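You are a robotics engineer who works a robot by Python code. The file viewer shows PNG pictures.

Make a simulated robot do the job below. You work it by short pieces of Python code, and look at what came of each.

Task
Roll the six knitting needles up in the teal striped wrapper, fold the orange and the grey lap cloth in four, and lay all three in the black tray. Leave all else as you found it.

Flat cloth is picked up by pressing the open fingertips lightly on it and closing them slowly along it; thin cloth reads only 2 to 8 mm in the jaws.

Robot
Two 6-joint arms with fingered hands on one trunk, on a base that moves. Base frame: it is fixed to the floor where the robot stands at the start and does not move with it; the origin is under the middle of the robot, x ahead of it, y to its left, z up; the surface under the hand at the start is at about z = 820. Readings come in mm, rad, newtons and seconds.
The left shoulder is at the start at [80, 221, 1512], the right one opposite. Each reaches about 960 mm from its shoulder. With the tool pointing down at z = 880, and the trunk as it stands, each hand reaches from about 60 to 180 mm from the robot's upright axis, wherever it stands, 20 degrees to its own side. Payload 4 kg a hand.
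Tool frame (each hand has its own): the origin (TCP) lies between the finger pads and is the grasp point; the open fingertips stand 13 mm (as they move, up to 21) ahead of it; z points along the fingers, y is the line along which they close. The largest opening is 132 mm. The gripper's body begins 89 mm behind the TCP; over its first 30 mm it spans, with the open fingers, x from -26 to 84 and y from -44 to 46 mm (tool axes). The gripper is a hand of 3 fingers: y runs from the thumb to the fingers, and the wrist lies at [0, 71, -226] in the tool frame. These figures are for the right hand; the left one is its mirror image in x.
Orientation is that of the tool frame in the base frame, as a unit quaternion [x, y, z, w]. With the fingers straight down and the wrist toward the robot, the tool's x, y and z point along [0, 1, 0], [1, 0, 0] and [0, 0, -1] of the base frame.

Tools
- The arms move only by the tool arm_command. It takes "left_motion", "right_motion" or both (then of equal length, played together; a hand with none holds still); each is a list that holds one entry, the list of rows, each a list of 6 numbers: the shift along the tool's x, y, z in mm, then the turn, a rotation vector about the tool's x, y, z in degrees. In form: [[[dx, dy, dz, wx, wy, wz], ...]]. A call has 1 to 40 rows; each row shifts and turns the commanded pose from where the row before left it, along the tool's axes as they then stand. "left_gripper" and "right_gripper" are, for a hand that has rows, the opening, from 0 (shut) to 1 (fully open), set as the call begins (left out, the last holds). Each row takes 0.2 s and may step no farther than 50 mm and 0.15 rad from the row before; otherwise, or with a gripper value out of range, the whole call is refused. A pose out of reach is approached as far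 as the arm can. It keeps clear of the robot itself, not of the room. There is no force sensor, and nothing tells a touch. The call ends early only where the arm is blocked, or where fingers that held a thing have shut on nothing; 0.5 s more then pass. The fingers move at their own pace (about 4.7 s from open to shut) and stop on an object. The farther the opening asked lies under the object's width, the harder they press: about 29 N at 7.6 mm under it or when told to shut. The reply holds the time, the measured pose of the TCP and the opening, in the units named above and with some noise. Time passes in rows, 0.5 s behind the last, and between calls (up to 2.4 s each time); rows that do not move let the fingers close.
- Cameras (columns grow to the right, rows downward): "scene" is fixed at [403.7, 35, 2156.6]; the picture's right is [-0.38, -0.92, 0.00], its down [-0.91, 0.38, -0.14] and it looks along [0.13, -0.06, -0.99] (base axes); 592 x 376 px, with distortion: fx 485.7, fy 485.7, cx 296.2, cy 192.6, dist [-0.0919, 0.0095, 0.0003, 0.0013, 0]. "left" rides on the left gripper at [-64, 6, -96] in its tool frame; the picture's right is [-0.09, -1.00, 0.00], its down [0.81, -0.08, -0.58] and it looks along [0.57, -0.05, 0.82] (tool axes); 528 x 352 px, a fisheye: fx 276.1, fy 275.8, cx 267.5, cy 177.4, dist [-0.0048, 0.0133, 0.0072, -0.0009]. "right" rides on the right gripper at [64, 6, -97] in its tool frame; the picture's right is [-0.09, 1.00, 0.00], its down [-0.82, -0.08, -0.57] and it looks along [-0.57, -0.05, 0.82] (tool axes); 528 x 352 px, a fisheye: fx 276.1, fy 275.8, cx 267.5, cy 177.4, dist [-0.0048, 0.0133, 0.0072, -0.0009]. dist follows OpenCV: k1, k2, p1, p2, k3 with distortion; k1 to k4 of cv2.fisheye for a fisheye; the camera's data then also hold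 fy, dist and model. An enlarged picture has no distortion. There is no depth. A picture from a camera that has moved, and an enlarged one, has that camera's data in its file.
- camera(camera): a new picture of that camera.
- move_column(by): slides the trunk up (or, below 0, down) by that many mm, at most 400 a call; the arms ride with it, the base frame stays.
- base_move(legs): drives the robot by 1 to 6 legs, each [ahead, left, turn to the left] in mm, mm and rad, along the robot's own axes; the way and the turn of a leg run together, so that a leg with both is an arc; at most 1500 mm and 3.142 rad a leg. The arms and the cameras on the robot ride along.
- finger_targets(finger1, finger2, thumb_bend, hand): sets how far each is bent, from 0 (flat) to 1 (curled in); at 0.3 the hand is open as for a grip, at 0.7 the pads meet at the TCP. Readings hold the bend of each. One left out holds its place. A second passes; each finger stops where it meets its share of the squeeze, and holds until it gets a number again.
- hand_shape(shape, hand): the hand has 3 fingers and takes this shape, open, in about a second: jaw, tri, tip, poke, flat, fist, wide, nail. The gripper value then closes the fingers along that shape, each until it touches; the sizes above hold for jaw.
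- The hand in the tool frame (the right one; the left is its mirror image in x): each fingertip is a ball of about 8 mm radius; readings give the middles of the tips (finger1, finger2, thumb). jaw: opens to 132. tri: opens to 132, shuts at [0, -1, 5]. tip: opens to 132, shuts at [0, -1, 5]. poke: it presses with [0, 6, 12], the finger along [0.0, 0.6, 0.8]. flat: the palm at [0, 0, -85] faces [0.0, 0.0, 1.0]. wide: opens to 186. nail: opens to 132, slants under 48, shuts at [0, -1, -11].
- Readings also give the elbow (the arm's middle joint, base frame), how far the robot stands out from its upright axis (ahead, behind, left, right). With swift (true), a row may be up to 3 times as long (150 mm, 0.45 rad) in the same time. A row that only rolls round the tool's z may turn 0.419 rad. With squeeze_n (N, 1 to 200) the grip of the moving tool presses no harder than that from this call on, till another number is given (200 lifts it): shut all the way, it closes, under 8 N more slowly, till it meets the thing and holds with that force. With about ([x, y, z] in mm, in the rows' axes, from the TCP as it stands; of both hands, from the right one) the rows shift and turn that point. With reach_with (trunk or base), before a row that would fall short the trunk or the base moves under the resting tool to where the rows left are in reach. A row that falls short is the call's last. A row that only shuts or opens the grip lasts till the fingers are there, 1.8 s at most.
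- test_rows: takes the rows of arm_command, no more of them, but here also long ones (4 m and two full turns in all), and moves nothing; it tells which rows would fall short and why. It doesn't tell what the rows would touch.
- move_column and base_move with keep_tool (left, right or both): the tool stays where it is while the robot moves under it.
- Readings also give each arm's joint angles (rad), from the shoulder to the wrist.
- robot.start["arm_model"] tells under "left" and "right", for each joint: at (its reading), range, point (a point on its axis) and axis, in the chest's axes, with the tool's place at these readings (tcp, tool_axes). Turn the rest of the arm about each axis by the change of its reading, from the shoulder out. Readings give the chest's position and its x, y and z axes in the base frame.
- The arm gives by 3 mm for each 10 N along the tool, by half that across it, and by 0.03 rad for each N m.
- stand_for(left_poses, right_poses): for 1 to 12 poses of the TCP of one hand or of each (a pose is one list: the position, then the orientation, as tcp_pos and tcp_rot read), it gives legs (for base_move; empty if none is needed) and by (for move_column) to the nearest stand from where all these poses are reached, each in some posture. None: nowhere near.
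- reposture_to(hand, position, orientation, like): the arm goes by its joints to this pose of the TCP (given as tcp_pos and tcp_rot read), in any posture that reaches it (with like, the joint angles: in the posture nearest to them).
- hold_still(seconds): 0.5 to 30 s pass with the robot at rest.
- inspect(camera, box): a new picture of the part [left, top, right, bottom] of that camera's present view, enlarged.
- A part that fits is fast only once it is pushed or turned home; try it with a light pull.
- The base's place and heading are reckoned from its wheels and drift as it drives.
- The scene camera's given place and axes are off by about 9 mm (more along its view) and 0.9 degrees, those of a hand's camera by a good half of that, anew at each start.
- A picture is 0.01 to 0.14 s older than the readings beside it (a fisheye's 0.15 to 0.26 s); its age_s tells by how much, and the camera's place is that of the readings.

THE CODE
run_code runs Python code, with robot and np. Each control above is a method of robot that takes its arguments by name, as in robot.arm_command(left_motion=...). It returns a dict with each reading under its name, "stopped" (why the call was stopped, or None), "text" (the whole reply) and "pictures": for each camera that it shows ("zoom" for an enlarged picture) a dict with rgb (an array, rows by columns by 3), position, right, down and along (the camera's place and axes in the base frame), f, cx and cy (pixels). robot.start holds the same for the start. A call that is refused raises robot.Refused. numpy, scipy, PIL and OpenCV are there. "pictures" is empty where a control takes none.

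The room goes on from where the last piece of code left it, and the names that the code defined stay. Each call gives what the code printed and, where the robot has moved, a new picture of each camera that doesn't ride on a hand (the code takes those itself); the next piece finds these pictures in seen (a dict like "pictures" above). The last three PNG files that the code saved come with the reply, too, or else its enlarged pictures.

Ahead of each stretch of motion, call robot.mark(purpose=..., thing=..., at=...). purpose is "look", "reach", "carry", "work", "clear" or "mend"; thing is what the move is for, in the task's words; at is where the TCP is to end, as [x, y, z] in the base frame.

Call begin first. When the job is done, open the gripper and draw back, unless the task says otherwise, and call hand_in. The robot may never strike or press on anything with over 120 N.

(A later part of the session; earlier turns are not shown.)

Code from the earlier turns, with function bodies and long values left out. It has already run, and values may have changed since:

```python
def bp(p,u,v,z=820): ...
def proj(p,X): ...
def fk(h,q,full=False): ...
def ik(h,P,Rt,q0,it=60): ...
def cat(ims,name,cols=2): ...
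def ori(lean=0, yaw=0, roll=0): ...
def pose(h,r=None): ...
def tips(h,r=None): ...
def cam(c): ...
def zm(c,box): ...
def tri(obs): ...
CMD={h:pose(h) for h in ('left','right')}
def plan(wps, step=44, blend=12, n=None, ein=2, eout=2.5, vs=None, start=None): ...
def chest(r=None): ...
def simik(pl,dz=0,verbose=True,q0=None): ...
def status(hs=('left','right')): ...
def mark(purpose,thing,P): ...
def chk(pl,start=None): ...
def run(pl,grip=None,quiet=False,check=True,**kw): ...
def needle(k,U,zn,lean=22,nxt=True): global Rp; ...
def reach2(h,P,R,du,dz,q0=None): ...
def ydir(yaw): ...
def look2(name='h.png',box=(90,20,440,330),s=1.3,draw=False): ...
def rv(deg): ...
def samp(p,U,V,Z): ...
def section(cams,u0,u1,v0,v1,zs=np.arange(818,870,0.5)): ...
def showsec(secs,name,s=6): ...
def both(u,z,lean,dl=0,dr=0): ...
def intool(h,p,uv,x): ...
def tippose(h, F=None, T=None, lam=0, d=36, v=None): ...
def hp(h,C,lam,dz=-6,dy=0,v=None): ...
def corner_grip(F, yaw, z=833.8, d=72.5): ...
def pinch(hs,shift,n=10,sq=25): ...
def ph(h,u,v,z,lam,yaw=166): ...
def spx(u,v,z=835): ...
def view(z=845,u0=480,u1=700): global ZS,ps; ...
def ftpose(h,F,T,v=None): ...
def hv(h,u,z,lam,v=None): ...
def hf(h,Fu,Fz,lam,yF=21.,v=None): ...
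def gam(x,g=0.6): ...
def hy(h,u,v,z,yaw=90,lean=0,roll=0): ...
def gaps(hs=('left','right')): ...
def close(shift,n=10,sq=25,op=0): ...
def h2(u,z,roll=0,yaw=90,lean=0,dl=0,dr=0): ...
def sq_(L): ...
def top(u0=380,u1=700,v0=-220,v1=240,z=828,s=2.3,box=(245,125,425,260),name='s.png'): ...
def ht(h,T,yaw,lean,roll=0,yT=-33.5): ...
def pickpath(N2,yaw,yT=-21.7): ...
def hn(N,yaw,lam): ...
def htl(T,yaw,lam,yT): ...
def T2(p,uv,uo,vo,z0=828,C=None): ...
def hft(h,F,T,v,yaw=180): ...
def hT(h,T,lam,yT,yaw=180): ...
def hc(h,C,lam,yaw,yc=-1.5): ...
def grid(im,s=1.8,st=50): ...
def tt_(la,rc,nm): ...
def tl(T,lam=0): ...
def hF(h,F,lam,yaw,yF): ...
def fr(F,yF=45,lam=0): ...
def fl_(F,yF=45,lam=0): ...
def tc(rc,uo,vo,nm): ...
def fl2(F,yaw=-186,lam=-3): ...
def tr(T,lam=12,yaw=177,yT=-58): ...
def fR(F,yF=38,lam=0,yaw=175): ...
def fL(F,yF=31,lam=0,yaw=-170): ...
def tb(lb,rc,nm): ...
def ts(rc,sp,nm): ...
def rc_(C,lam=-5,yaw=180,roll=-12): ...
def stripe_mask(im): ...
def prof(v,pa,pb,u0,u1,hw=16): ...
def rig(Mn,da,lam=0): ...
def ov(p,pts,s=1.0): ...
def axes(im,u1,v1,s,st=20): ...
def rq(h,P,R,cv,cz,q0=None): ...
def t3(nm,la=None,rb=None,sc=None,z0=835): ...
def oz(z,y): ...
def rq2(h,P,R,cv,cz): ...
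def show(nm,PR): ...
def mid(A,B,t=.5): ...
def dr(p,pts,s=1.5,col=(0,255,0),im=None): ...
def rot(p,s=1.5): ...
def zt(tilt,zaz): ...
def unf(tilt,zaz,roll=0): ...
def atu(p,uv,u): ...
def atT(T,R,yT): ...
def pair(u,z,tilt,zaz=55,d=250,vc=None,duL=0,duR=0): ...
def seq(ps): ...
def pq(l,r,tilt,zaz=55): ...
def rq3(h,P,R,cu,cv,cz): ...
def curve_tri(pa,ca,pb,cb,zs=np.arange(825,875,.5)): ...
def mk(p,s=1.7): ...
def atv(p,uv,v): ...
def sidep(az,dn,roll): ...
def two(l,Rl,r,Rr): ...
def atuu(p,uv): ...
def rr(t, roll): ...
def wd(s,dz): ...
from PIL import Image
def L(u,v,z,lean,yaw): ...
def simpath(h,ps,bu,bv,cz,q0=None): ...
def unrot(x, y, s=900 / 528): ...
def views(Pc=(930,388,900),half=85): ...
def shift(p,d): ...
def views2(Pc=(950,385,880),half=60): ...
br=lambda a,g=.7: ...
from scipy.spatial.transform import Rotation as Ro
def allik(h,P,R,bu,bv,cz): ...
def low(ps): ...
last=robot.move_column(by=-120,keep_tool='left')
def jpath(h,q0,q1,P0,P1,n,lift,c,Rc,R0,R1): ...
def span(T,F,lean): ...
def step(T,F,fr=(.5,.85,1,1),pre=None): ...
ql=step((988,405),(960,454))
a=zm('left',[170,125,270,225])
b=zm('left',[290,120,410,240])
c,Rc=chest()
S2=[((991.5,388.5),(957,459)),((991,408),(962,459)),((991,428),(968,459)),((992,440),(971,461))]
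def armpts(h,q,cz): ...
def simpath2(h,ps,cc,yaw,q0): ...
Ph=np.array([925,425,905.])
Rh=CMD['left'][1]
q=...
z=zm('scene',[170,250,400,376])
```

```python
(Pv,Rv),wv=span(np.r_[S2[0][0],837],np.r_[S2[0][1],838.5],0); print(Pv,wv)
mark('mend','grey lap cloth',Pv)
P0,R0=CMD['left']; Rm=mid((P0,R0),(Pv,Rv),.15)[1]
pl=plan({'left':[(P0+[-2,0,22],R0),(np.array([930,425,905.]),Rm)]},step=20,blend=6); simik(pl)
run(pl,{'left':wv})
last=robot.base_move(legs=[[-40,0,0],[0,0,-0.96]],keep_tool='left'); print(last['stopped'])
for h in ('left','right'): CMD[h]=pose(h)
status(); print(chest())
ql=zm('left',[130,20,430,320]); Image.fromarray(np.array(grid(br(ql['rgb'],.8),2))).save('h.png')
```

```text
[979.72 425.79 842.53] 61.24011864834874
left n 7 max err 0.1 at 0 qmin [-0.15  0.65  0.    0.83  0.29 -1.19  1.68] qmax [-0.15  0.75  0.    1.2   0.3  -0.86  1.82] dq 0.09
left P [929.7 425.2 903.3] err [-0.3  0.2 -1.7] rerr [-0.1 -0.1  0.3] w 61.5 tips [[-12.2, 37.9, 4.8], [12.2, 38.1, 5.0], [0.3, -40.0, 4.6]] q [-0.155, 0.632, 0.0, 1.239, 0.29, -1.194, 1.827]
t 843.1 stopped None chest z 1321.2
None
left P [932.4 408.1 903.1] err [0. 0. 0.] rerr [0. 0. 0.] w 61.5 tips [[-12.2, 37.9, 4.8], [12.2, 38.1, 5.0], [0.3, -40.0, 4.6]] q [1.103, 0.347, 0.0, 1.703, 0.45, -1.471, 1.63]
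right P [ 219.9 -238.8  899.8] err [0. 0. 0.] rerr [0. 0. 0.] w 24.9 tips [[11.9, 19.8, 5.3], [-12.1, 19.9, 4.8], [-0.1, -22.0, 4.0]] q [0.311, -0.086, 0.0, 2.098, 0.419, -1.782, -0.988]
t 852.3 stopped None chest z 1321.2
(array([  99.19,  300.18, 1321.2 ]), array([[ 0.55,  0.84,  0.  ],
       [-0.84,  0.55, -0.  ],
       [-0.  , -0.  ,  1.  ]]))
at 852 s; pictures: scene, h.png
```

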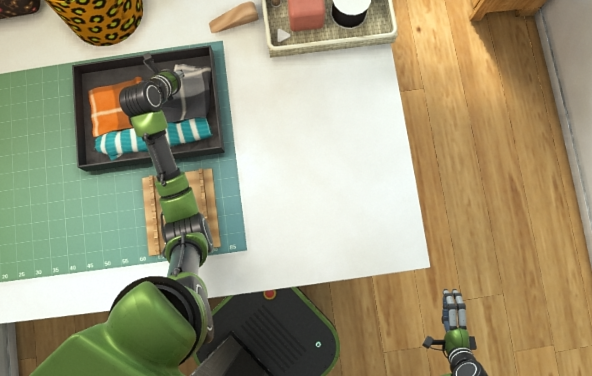

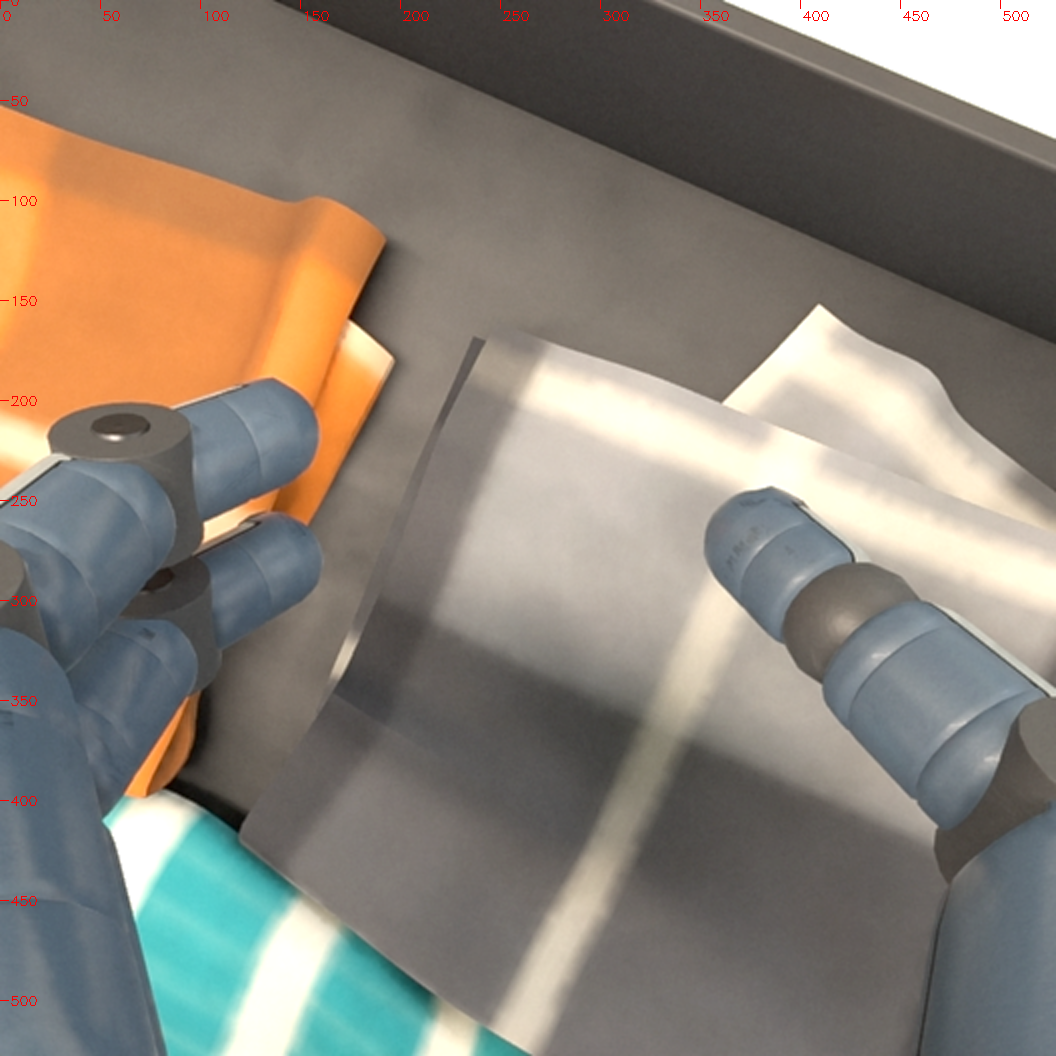

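```python
M={}
for nm,uv,z in [("K'",(410,152),830),('junction',(361,202),831),('K',(247,163),833),('Kn',(237,168),829),('outer end mid',(395,216),834),('outer end r',(528,264),834),('outer side',(210,243),833),('inner end',(463,183),836),('inner end2',(528,252),831),('wall foot a',(140,0),828),('wall foot b',(528,172),828),('ridgeL',(120,418),855),('orangeF',(192,120),836)]:
    M[nm]=bp(ql,*uv,z); print(nm,np.round(M[nm],1))
s=top(780,1040,280,520,832,4.5,box=(140,45,220,145))
```

```text
K' [1007.2  368.   830. ]
junction [977.2 379.4 831. ]
K [973.7 437.2 833. ]
Kn [970.5 441.6 829. ]
outer end mid [976.4 362.9 834. ]
outer end r [978.6 300.8 834. ]
outer side [930.9 438.9 833. ]
inner end [1000.6  342.1  836. ]
inner end2 [984.3 301.4 831. ]
wall foot a [1029.9  520.9  828. ]
wall foot b [1018.5  315.3  828. ]
ridgeL [841.1 442.1 855. ]
orangeF [982.3 469.6 836. ]
at 852 s; pictures: s.png
```

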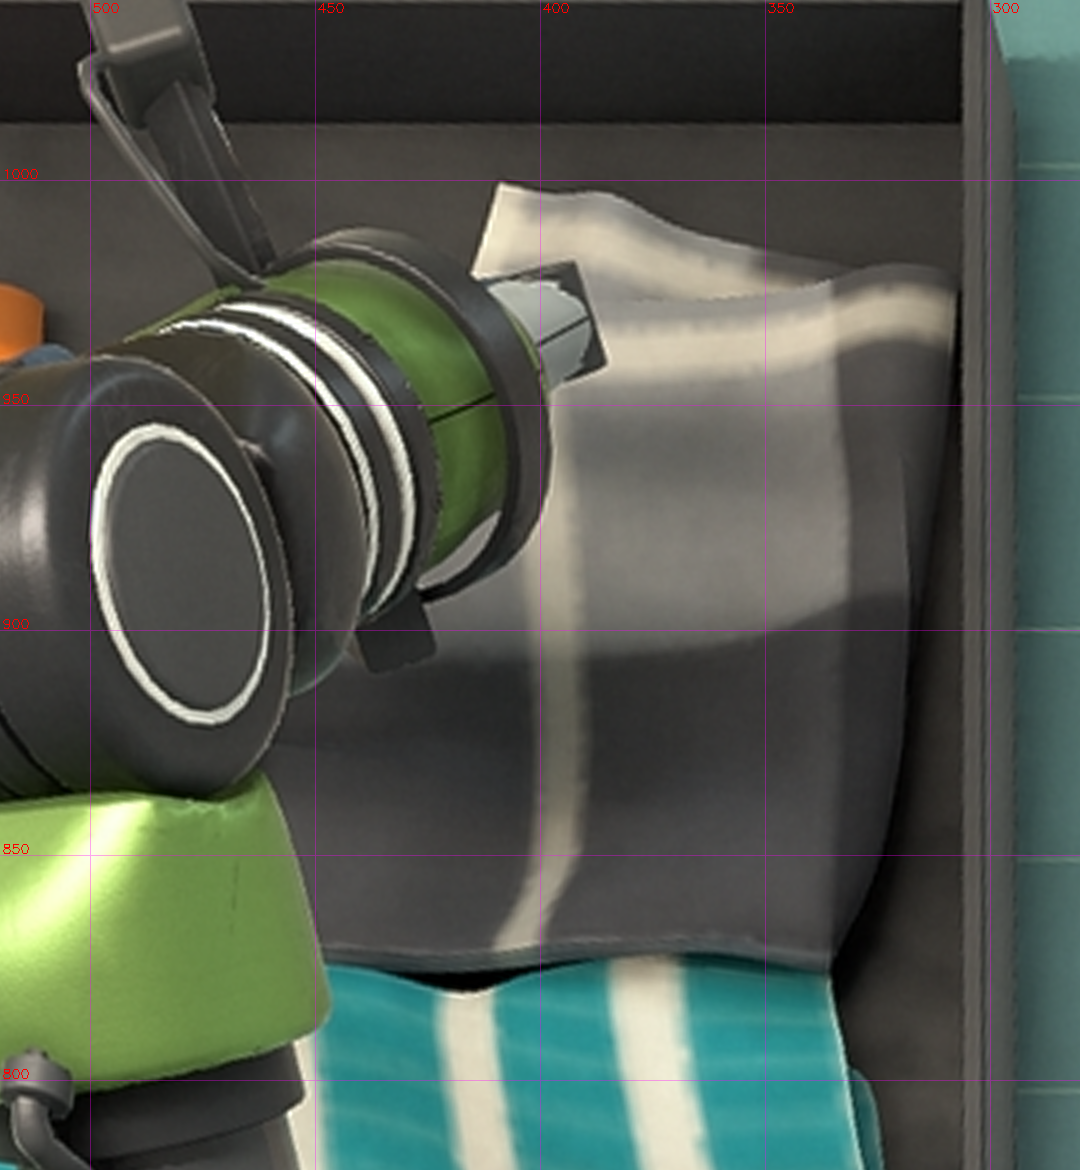

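```python
def span(T,F,lean):
    T=np.array(T,float);F=np.array(F,float); D=np.linalg.norm(F-T)
    g=np.sqrt(D**2-12.0**2-.5**2); w=g-16.4
    t=np.array([0,-g/2-.5,4.4]); f=np.array([12,g/2-.5,4.9])
    a=(f-t)/D; zt_=np.array([0,0,1.]); b=zt_-a*(a@zt_); b/=np.linalg.norm(b); At=np.c_[a,b,np.cross(a,b)]
    a2=(F-T)/D; dn=np.array([0,0,-1.]); b2=dn-a2*(a2@dn); b2/=np.linalg.norm(b2); c2=np.cross(a2,b2)
    s=-1 if c2[0]<0 else 1
    b3=np.cos(np.radians(lean))*b2+np.sin(np.radians(lean))*s*c2
    R=np.c_[a2,b3,np.cross(a2,b3)]@At.T
    return (T-R@t,R),w
S3=[((996.7,359.2),(963.5,431.5)),((994,378),(965.5,431.5)),((992,395),(967.5,431.5)),((991,409),(968.5,431.5))]
ZT,ZF=835.2,836.4; LEAN=2
PS=[span(np.r_[T,ZT],np.r_[F,ZF],LEAN) for T,F in S3]; print([round(p[1],1) for p in PS])
(Pv,Rv),wv=PS[0]
pl=plan({'left':[(Pv+[-3,0,32],Rv),(Pv+[0,0,12],Rv),(Pv,Rv)]},step=22,blend=4,vs=[1,.6,.3]); print(len(pl['left']))
simik({'left':pl['left']+[p[0] for p in PS]})
print(chk({'left':pl['left']+[p[0] for p in PS]}))
```

```text
[np.float64(62.3), np.float64(43.0), np.float64(25.9), np.float64(13.1)]
14
left n 18 max err 0.1 at 0 qmin [ 1.1   0.36  0.    0.75  0.45 -1.59  1.64] qmax [ 1.17  0.84  0.    1.67  0.66 -1.45  1.76] dq 0.14
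True
at 852 s; pictures: scene
```

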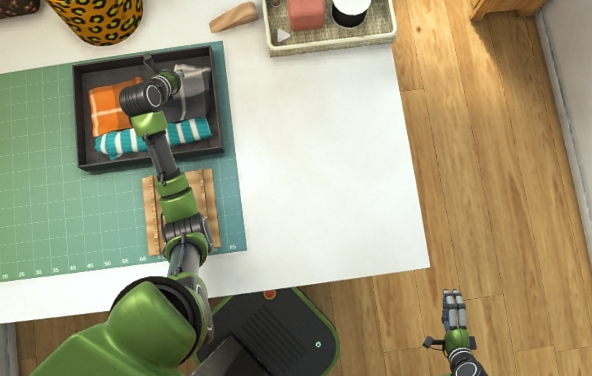

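```python
mark('mend','grey lap cloth',Pv)
run(pl,{'left':wv})
print(tips('left'))
ql=zm('left',[140,60,420,340]); Image.fromarray(np.array(grid(br(ql['rgb'],.8),2))).save('h.png')
```

```text
left P [986.4 397.6 843.5] err [0.8 0.3 2.9] rerr [-0.2 -0.2 -0. ] w 61.5 tips [[-12.2, 37.9, 4.8], [12.0, 38.9, 5.8], [0.3, -40.0, 4.6]] q [1.157, 0.815, 0.0, 0.808, 0.67, -1.513, 1.67]
t 855.5 stopped None chest z 1321.3
[[987.81 437.51 839.95]
 [964.3  431.86 838.15]
 [997.22 359.2  838.02]]
at 856 s; pictures: scene, h.png
```

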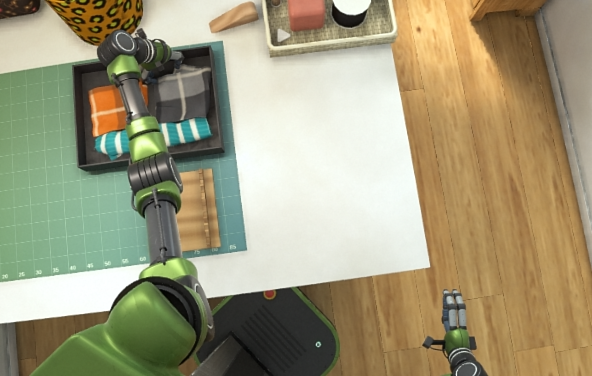

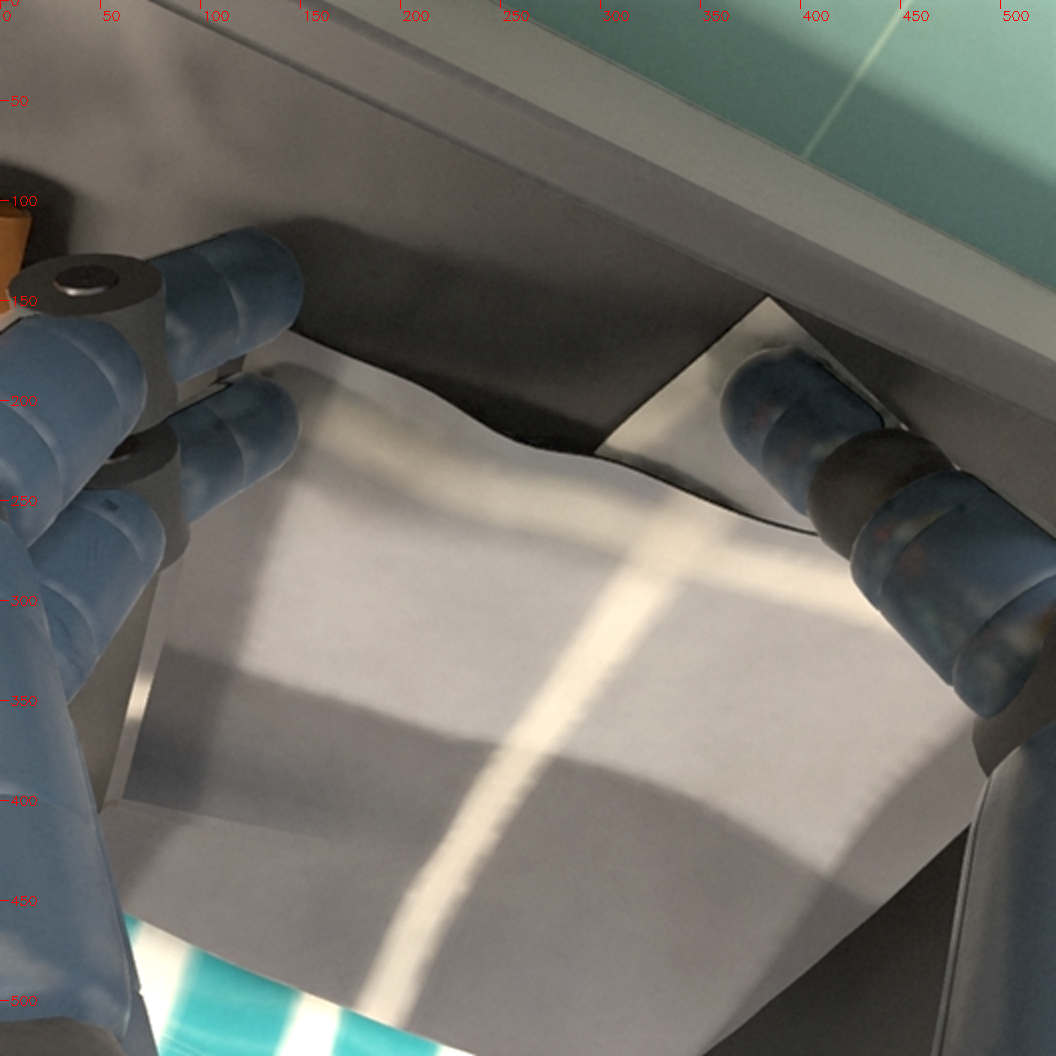

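```python
def step3(k,fr=(.35,.7,1,1)):
    (P1,R1),w1=PS[k]; A=CMD['left']
    run({'left':[mid(A,(P1,R1),t) for t in fr]},{'left':w1}); print(tips('left'))
    ql=zm('left',[140,60,420,340]); Image.fromarray(np.array(grid(br(ql['rgb'],.8),2))).save('h.png'); return ql
ql=step3(1)
```

```text
STOPPED time_s: 858.0
left_tcp_pos: [1056.6, 118.9, 843.7]
left_tcp_rot: [-0.01, 1.0, 0.018, 0.013]
left_grip_width: 47.4
left_shape: jaw
left_bend: [0.57, 0.53, 0.56]
left_fingertips: [[-12.4, 29.2, 5.5], [11.4, 36.3, 6.0], [-0.2, -31.8, 4.6]]
left_joint angles: [1.166, 0.822, 0.0, 0.798, 0.654, -1.513, 1.681]
left_elbow: [706.0, 217.0, 1094.0]
right_tcp_pos: [144.3, -294.8, 899.8]
right_tcp_rot: [0.71, 0.445, 0.288, 0.463]
right_grip_width: 24.9
right_shape: jaw
right_bend: [0.62, 0.63, 0.62]
right_fingertips: [[11.9, 19.8, 5.3], [-12.1, 19.9, 4.8], [-0.1, -22.0, 4.0]]
right_joint angles: [0.311, -0.086, 0.0, 2.098, 0.419, -1.782, -0.988]
right_elbow: [-15.0, 110.0, 944.0]
left joints allow a turn about the tool's z of: [0.349, -1.222]
trunk travel left (down, up): [-574.0, 266.0]
robot x, y, heading: [174.0, 254.9, -1.268]
stands out: [550.0, 290.0, 890.0, 380.0]
chest position: [174.3, 256.6, 1321.2]
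chest axes: [[0.2991, -0.9542, -0.0016], [0.9542, 0.2991, -0.0011], [0.0016, -0.0011, 1.0]]
stopped in row 4 (left hand): the held thing left the tool; the commanded pose is now the measured one
left P [986.  406.7 843.7] err [0. 0. 0.] rerr [0. 0. 0.] w 47.4 tips [[-12.4, 29.2, 5.5], [11.4, 36.3, 6.0], [-0.2, -31.8, 4.6]] q [1.166, 0.822, 0.0, 0.798, 0.654, -1.513, 1.681]
t 858.0 stopped stopped in row 4 (left hand): the held thing left the tool; the commanded pose is now the measured one chest z 1321.2
[[989.46 438.46 839.58]
 [964.63 438.38 838.7 ]
 [995.48 376.56 837.97]]
at 858 s; pictures: scene, h.png
```

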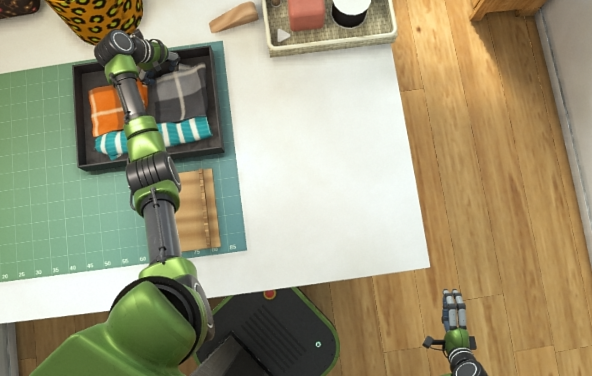

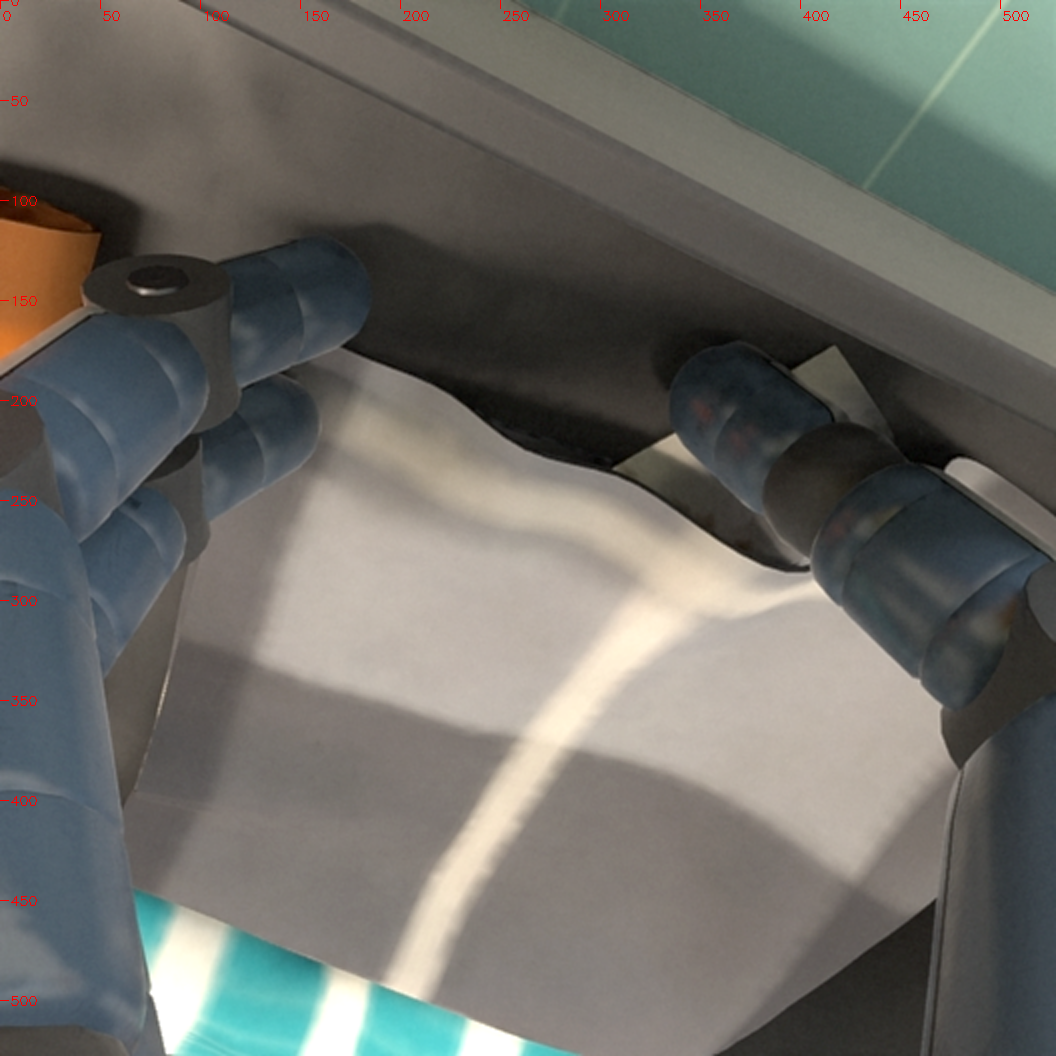

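```python
for nm,uv,z in [("K'",(417,172),832),('junction',(307,234),831),('outer end',(172,173),833),('hump',(478,229),845),('outer arch',(395,286),842)]:
    print(nm,np.round(bp(ql,*uv,z),1),np.round(bp(ql,*uv,z+6),1))
sz=zm('scene',[150,55,222,112]); Image.fromarray(np.array(grid(br(sz['rgb'],.65),2.8))).save('s.png')
b=zm('left',[280,110,440,270]); Image.fromarray(np.array(grid(br(b['rgb'],.7),2))).save('h.png')
```

```text
K' [1006.1  365.   832. ] [1007.9  368.7  838. ]
junction [972.3 383.7 831. ] [975.9 386.3 837. ]
outer end [977.3 432.2 833. ] [980.7 432.2 839. ]
hump [1001.7  346.5  845. ] [1004.   351.8  851. ]
outer arch [971.9 352.8 842. ] [975.9 357.6 848. ]
at 858 s; pictures: s.png, h.png
```

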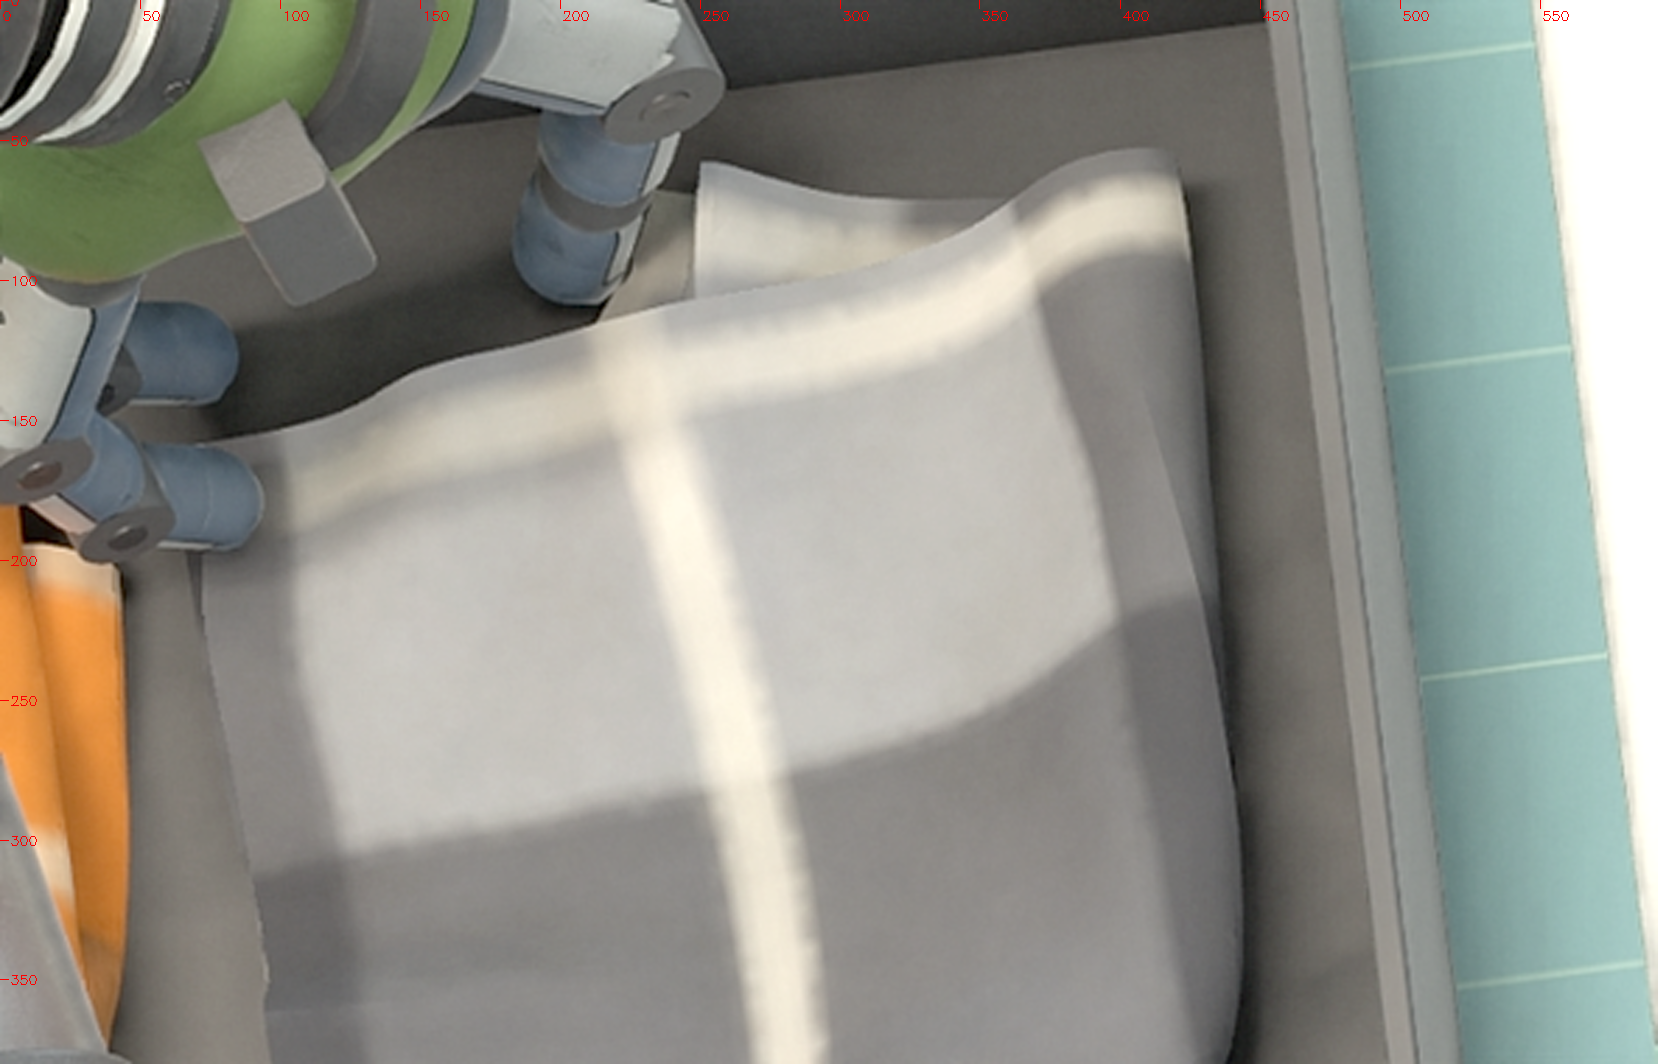

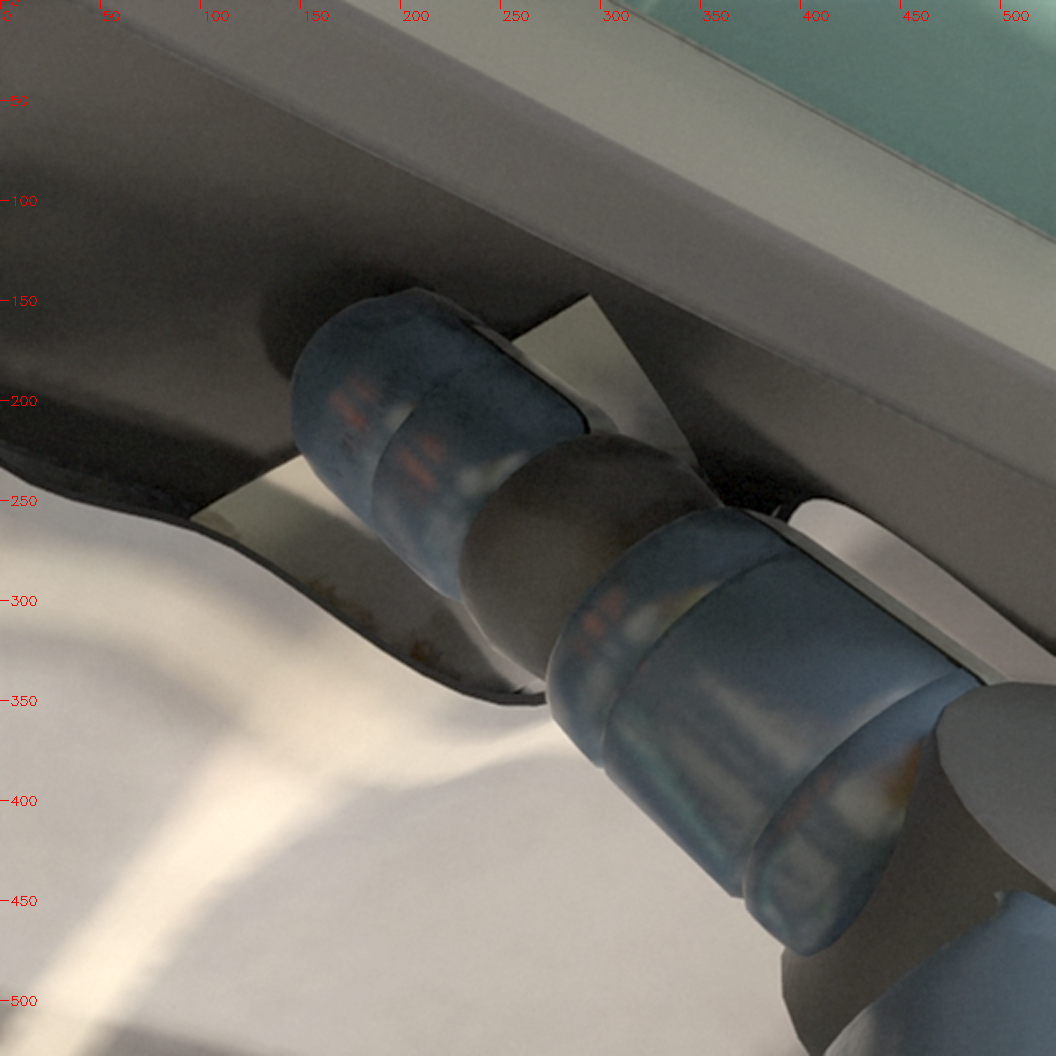

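```python
s=top(780,1040,280,520,832,4.5,box=(140,45,220,145))
```

```text
at 858 s; pictures: s.png
```

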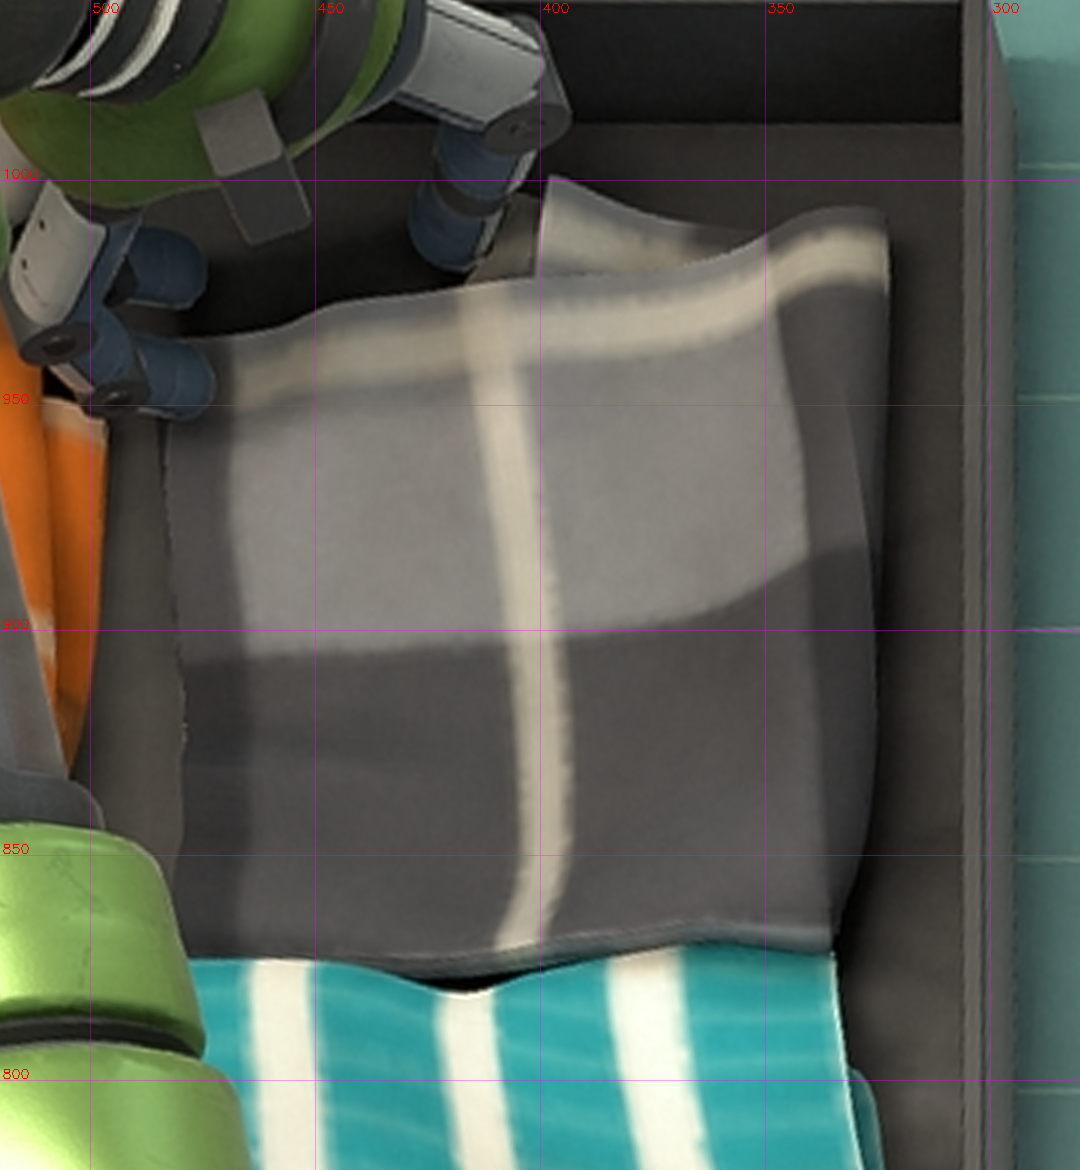

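```python
th=np.radians(-2.5); Rz=Ro.from_rotvec([0,0,th]).as_matrix(); A_t=np.array([970,460,0.]); A_r=np.array([981.5,417.5,0.])
t2r=lambda X: (np.array(X,float)-A_t)@Rz.T+A_r
r2t=lambda X: (np.array(X,float)-A_r)@Rz+A_t
def s2r(p):
    q=dict(p); q['position']=t2r(p['position'])
    for k in ('right','down','along'): q[k]=Rz@np.array(p[k])
    return q
szr=s2r(sz)
print('tips in scene',proj(szr,tips('left')))
print('ridge end',tri([(szr,(251,58)),(b,(408,249))]))
print("K'",tri([(szr,(236,67)),(b,(295,147))]), bp(b,295,147,830))
print('junction',tri([(szr,(213,115)),(b,(96,259))]))
print('outer over ridge',tri([(szr,(248,106)),(b,(262,350))]))
for nm,uv,z in [('loop far',(420,58),838),('band edge',(362,74),845),('loop right',(432,160),835),('K side',(72,200),831),('outer end',(150,131),838),('outer end2',(100,156),833),('wall',(300,24),828),('wall2',(450,9),828),('ridgeR',(430,375),850)]:
    print(nm,bp(szr,*uv,z).round(1))
```

```text
tips in scene [[ 63.38 125.46]
 [ 71.66 178.88]
 [201.26  90.6 ]]
ridge end (array([1003.03,  349.9 ,  848.65]), [np.float64(1.685211246034562), np.float64(0.6066760485722584)])
K' (array([1005.91,  362.81,  829.54]), [np.float64(2.2507669849355443), np.float64(0.8102761145768591)]) [1005.54  363.76  830.  ]
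junction (array([977.71, 382.69, 836.96]), [np.float64(11.189136238622938), np.float64(4.028089045904275)])
outer over ridge (array([977.96, 356.91, 848.94]), [np.float64(2.2892675677994445), np.float64(0.824136324407863)])
loop far [993.3 278.9 838. ]
band edge [987.2 304.4 845. ]
loop right [946.7 281.1 835. ]
K side [958.3 441.4 831. ]
outer end [980.8 401.5 838. ]
outer end2 [975.5 426.  833. ]
wall [1023.5  330.5  828. ]
wall2 [1018.6  263.3  828. ]
ridgeR [843.7 295.  850. ]
at 858 s; pictures: none, as the robot has not moved
```

```python
Rp=ori(0,85,-12); TC=np.array([996,351.5,842.])   # midpoint between the tips at the pinch
Pp=TC-4.6*Rp[:,2]
mark('mend','grey lap cloth',Pp)
P0,R0=CMD['left']
pl=plan({'left':[(P0+[-1,1,24],R0),(Pp+[-6,0,32],Rp)]},step=18,blend=5); print(len(pl['left']))
simik({'left':pl['left']+[(Pp,Rp)]})
run(pl,{'left':26})
print(tips('left'))
ql=zm('left',[160,70,400,310]); Image.fromarray(np.array(grid(br(ql['rgb'],.8),2))).save('h.png')
sz=zm('scene',[150,55,222,112]); Image.fromarray(np.array(grid(br(sz['rgb'],.65),2.6))).save('s.png')
```

```text
12
left n 13 max err 0.2 at 2 qmin [ 1.1   0.76  0.    0.79  0.65 -1.68  1.33] qmax [ 1.16  0.83  0.    1.    0.73 -1.51  1.71] dq 0.13
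left P [989.5 352.  877.8] err [ 0.5  0.5 -0.7] rerr [-0.1  0.1 -0. ] w 42.9 tips [[-12.4, 29.2, 5.5], [11.9, 29.1, 4.9], [-0.2, -30.0, 4.8]] q [1.11, 0.747, 0.0, 1.018, 0.733, -1.688, 1.41]
t 861.0 stopped None chest z 1321.2
[[1005.32  379.95  874.91]
 [ 981.5   381.94  870.47]
 [ 988.08  322.04  873.22]]
at 862 s; pictures: scene, h.png, s.png
```

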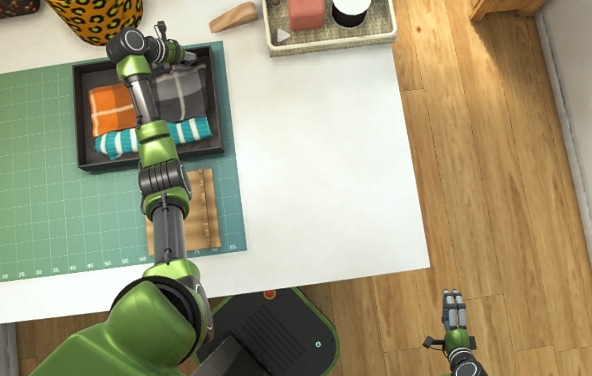

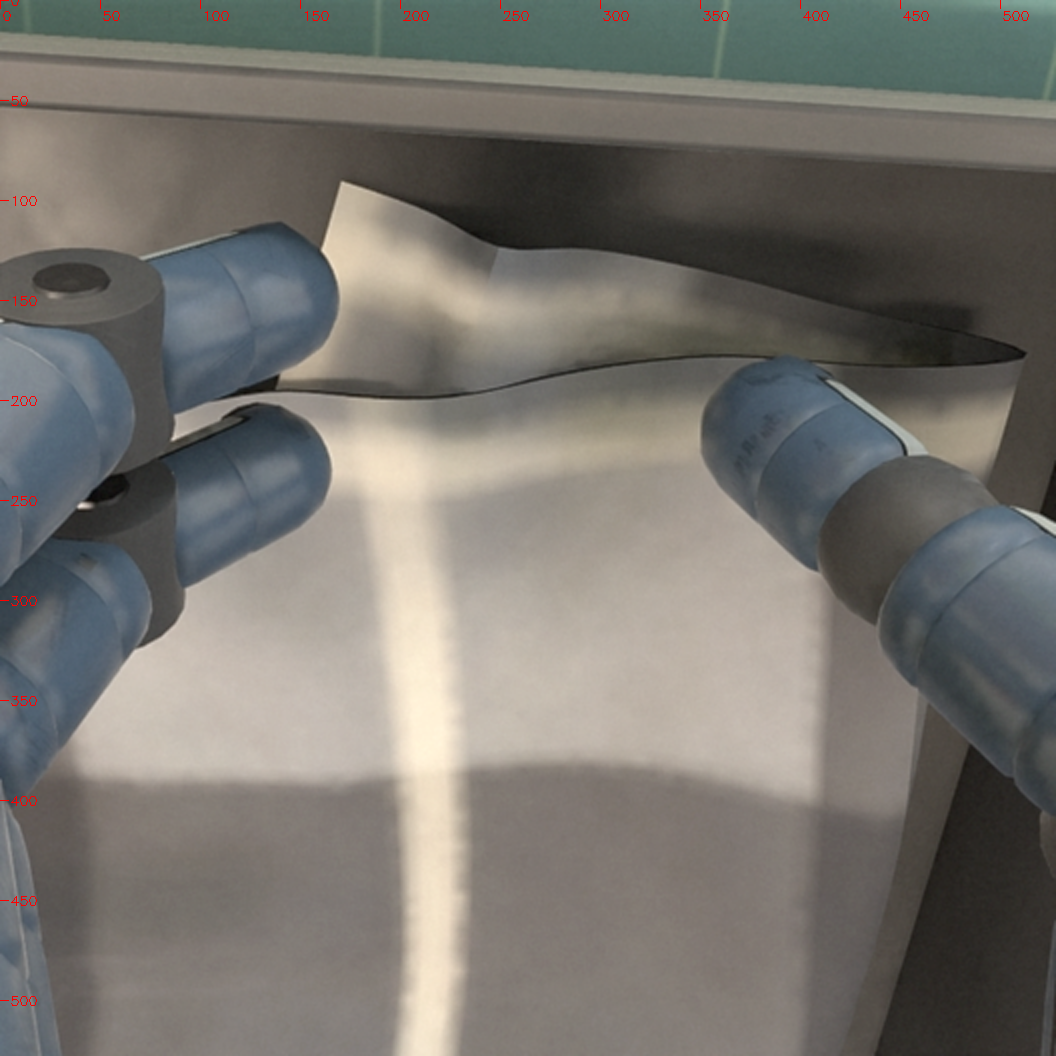

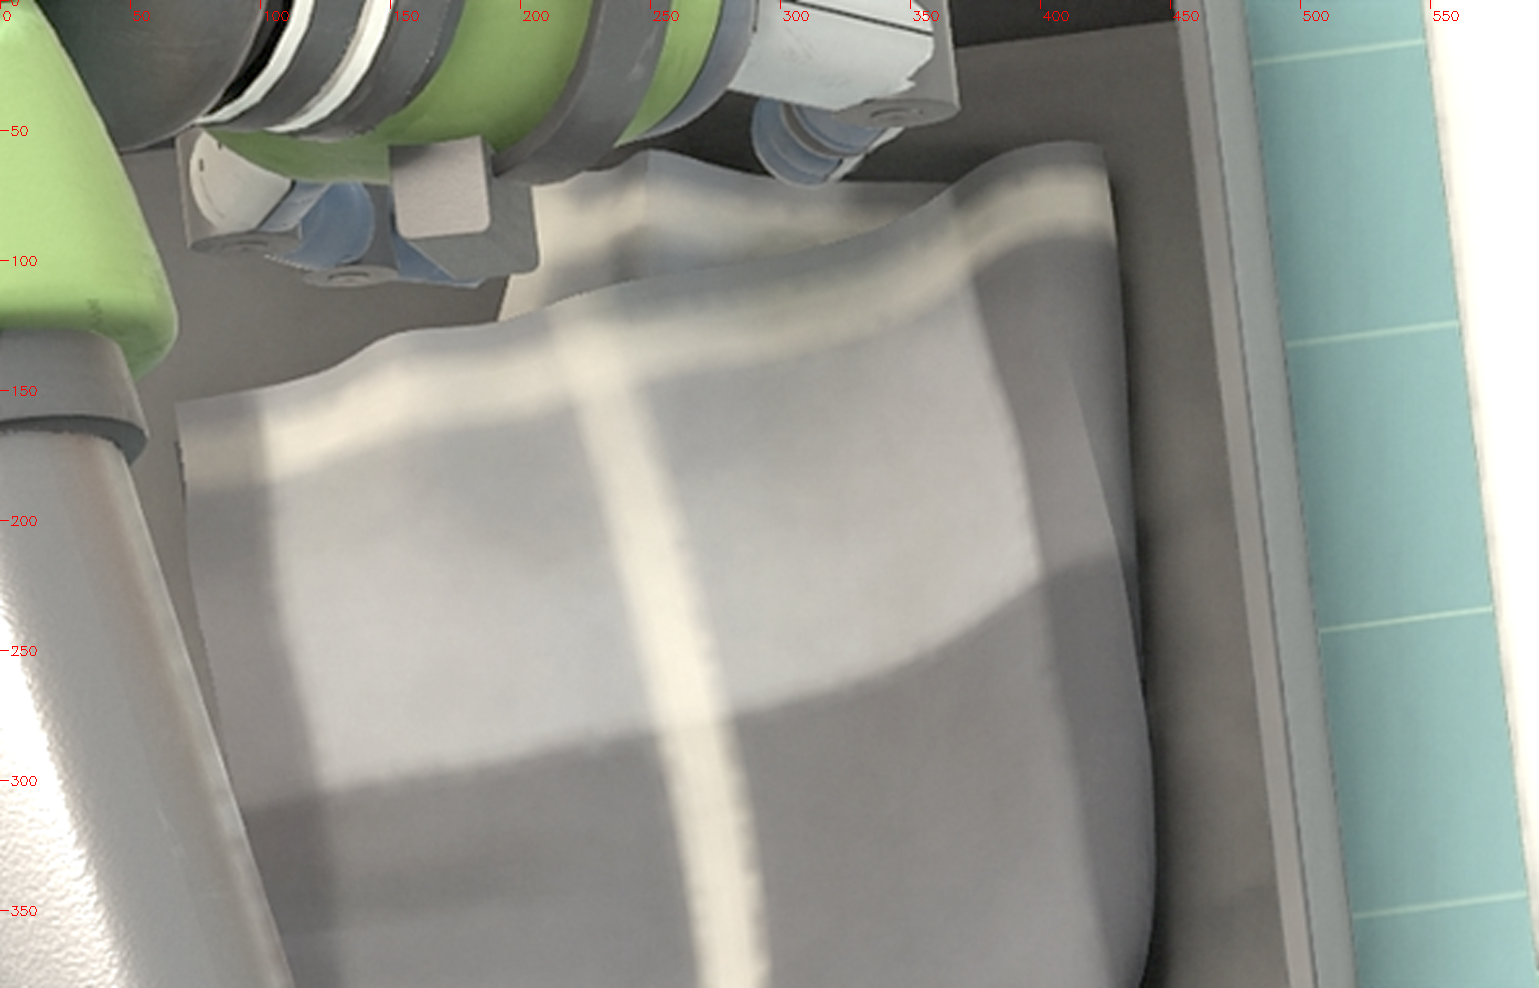

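```python
szr=s2r(sz)
print('ridge end',tri([(szr,(249,58)),(ql,(249,123))]))
print('junction',tri([(szr,(191,123)),(ql,(139,195))]))
print('stripe end',tri([(szr,(225,113)),(ql,(196,198))]))
print('loop',tri([(szr,(424,56)),(ql,(512,176))]))
print("K'",bp(ql,171,91,830),bp(ql,171,91,836))
print('K',bp(szr,68,154,832))
print(proj(szr,np.array([bp(ql,171,91,830),bp(ql,171,91,836)])))
print(last['text'][-300:])
```

```text
ridge end (array([1003.11,  353.61,  844.89]), [np.float64(1.3031210075811344), np.float64(0.46912356272925493)])
junction (array([980.7 , 385.16, 839.55]), [np.float64(2.285391413062444), np.float64(0.8227409087025127)])
stripe end (array([980.88, 368.41, 842.74]), [np.float64(1.6078052685062436), np.float64(0.5788098966623321)])
loop (array([988.65, 277.99, 845.04]), [np.float64(2.6288578174238), np.float64(0.9463888142726328)])
K' [1009.37  376.25  830.  ] [1010.17  375.68  836.  ]
K [979.41 440.03 832.  ]
[[202.16  68.7 ]
 [199.74  61.23]]
about the tool's z of: [4.538, -1.396]
trunk travel left (down, up): [-574.0, 266.0]
robot x, y, heading: [174.0, 254.9, -1.268]
stands out: [550.0, 290.0, 840.0, 380.0]
chest position: [174.7, 256.5, 1321.2]
chest axes: [[0.2991, -0.9542, -0.0017], [0.9542, 0.2991, -0.0014], [0.0019, -0.0012, 1.0]]
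at 862 s; pictures: none, as the robot has not moved
```

```python
Rp=ori(0,83,-10); TC=np.array([998,355,840.5]); Pp=TC-4.6*Rp[:,2]
pl=plan({'left':[(Pp+[-1,0,14],Rp),(Pp,Rp)]},step=10,blend=3,vs=[1,.7]); print(len(pl['left']))
run(pl,{'left':28},squeeze_n=12)
print(tips('left'))
ql=zm('left',[180,90,380,290]); a=np.array(grid(br(ql['rgb'],.8),1.7))
sz=zm('scene',[160,55,215,100]); b=np.array(grid(br(sz['rgb'],.65),1.5))
cat([a,b],'h.png')
```

```text
7
left P [995.8 355.  845.1] err [-1.4 -0.1  0.1] rerr [ 0.  -0.2  0.1] w 27.6 tips [[-11.7, 21.1, 6.2], [12.4, 21.9, 4.3], [0.4, -22.7, 4.3]] q [1.112, 0.81, 0.0, 0.808, 0.717, -1.627, 1.307]
t 866.9 stopped None chest z 1321.2
[[1010.8   374.48  841.08]
 [ 987.01  378.15  838.69]
 [ 993.41  332.46  840.78]]
at 867 s; pictures: scene, h.png
```

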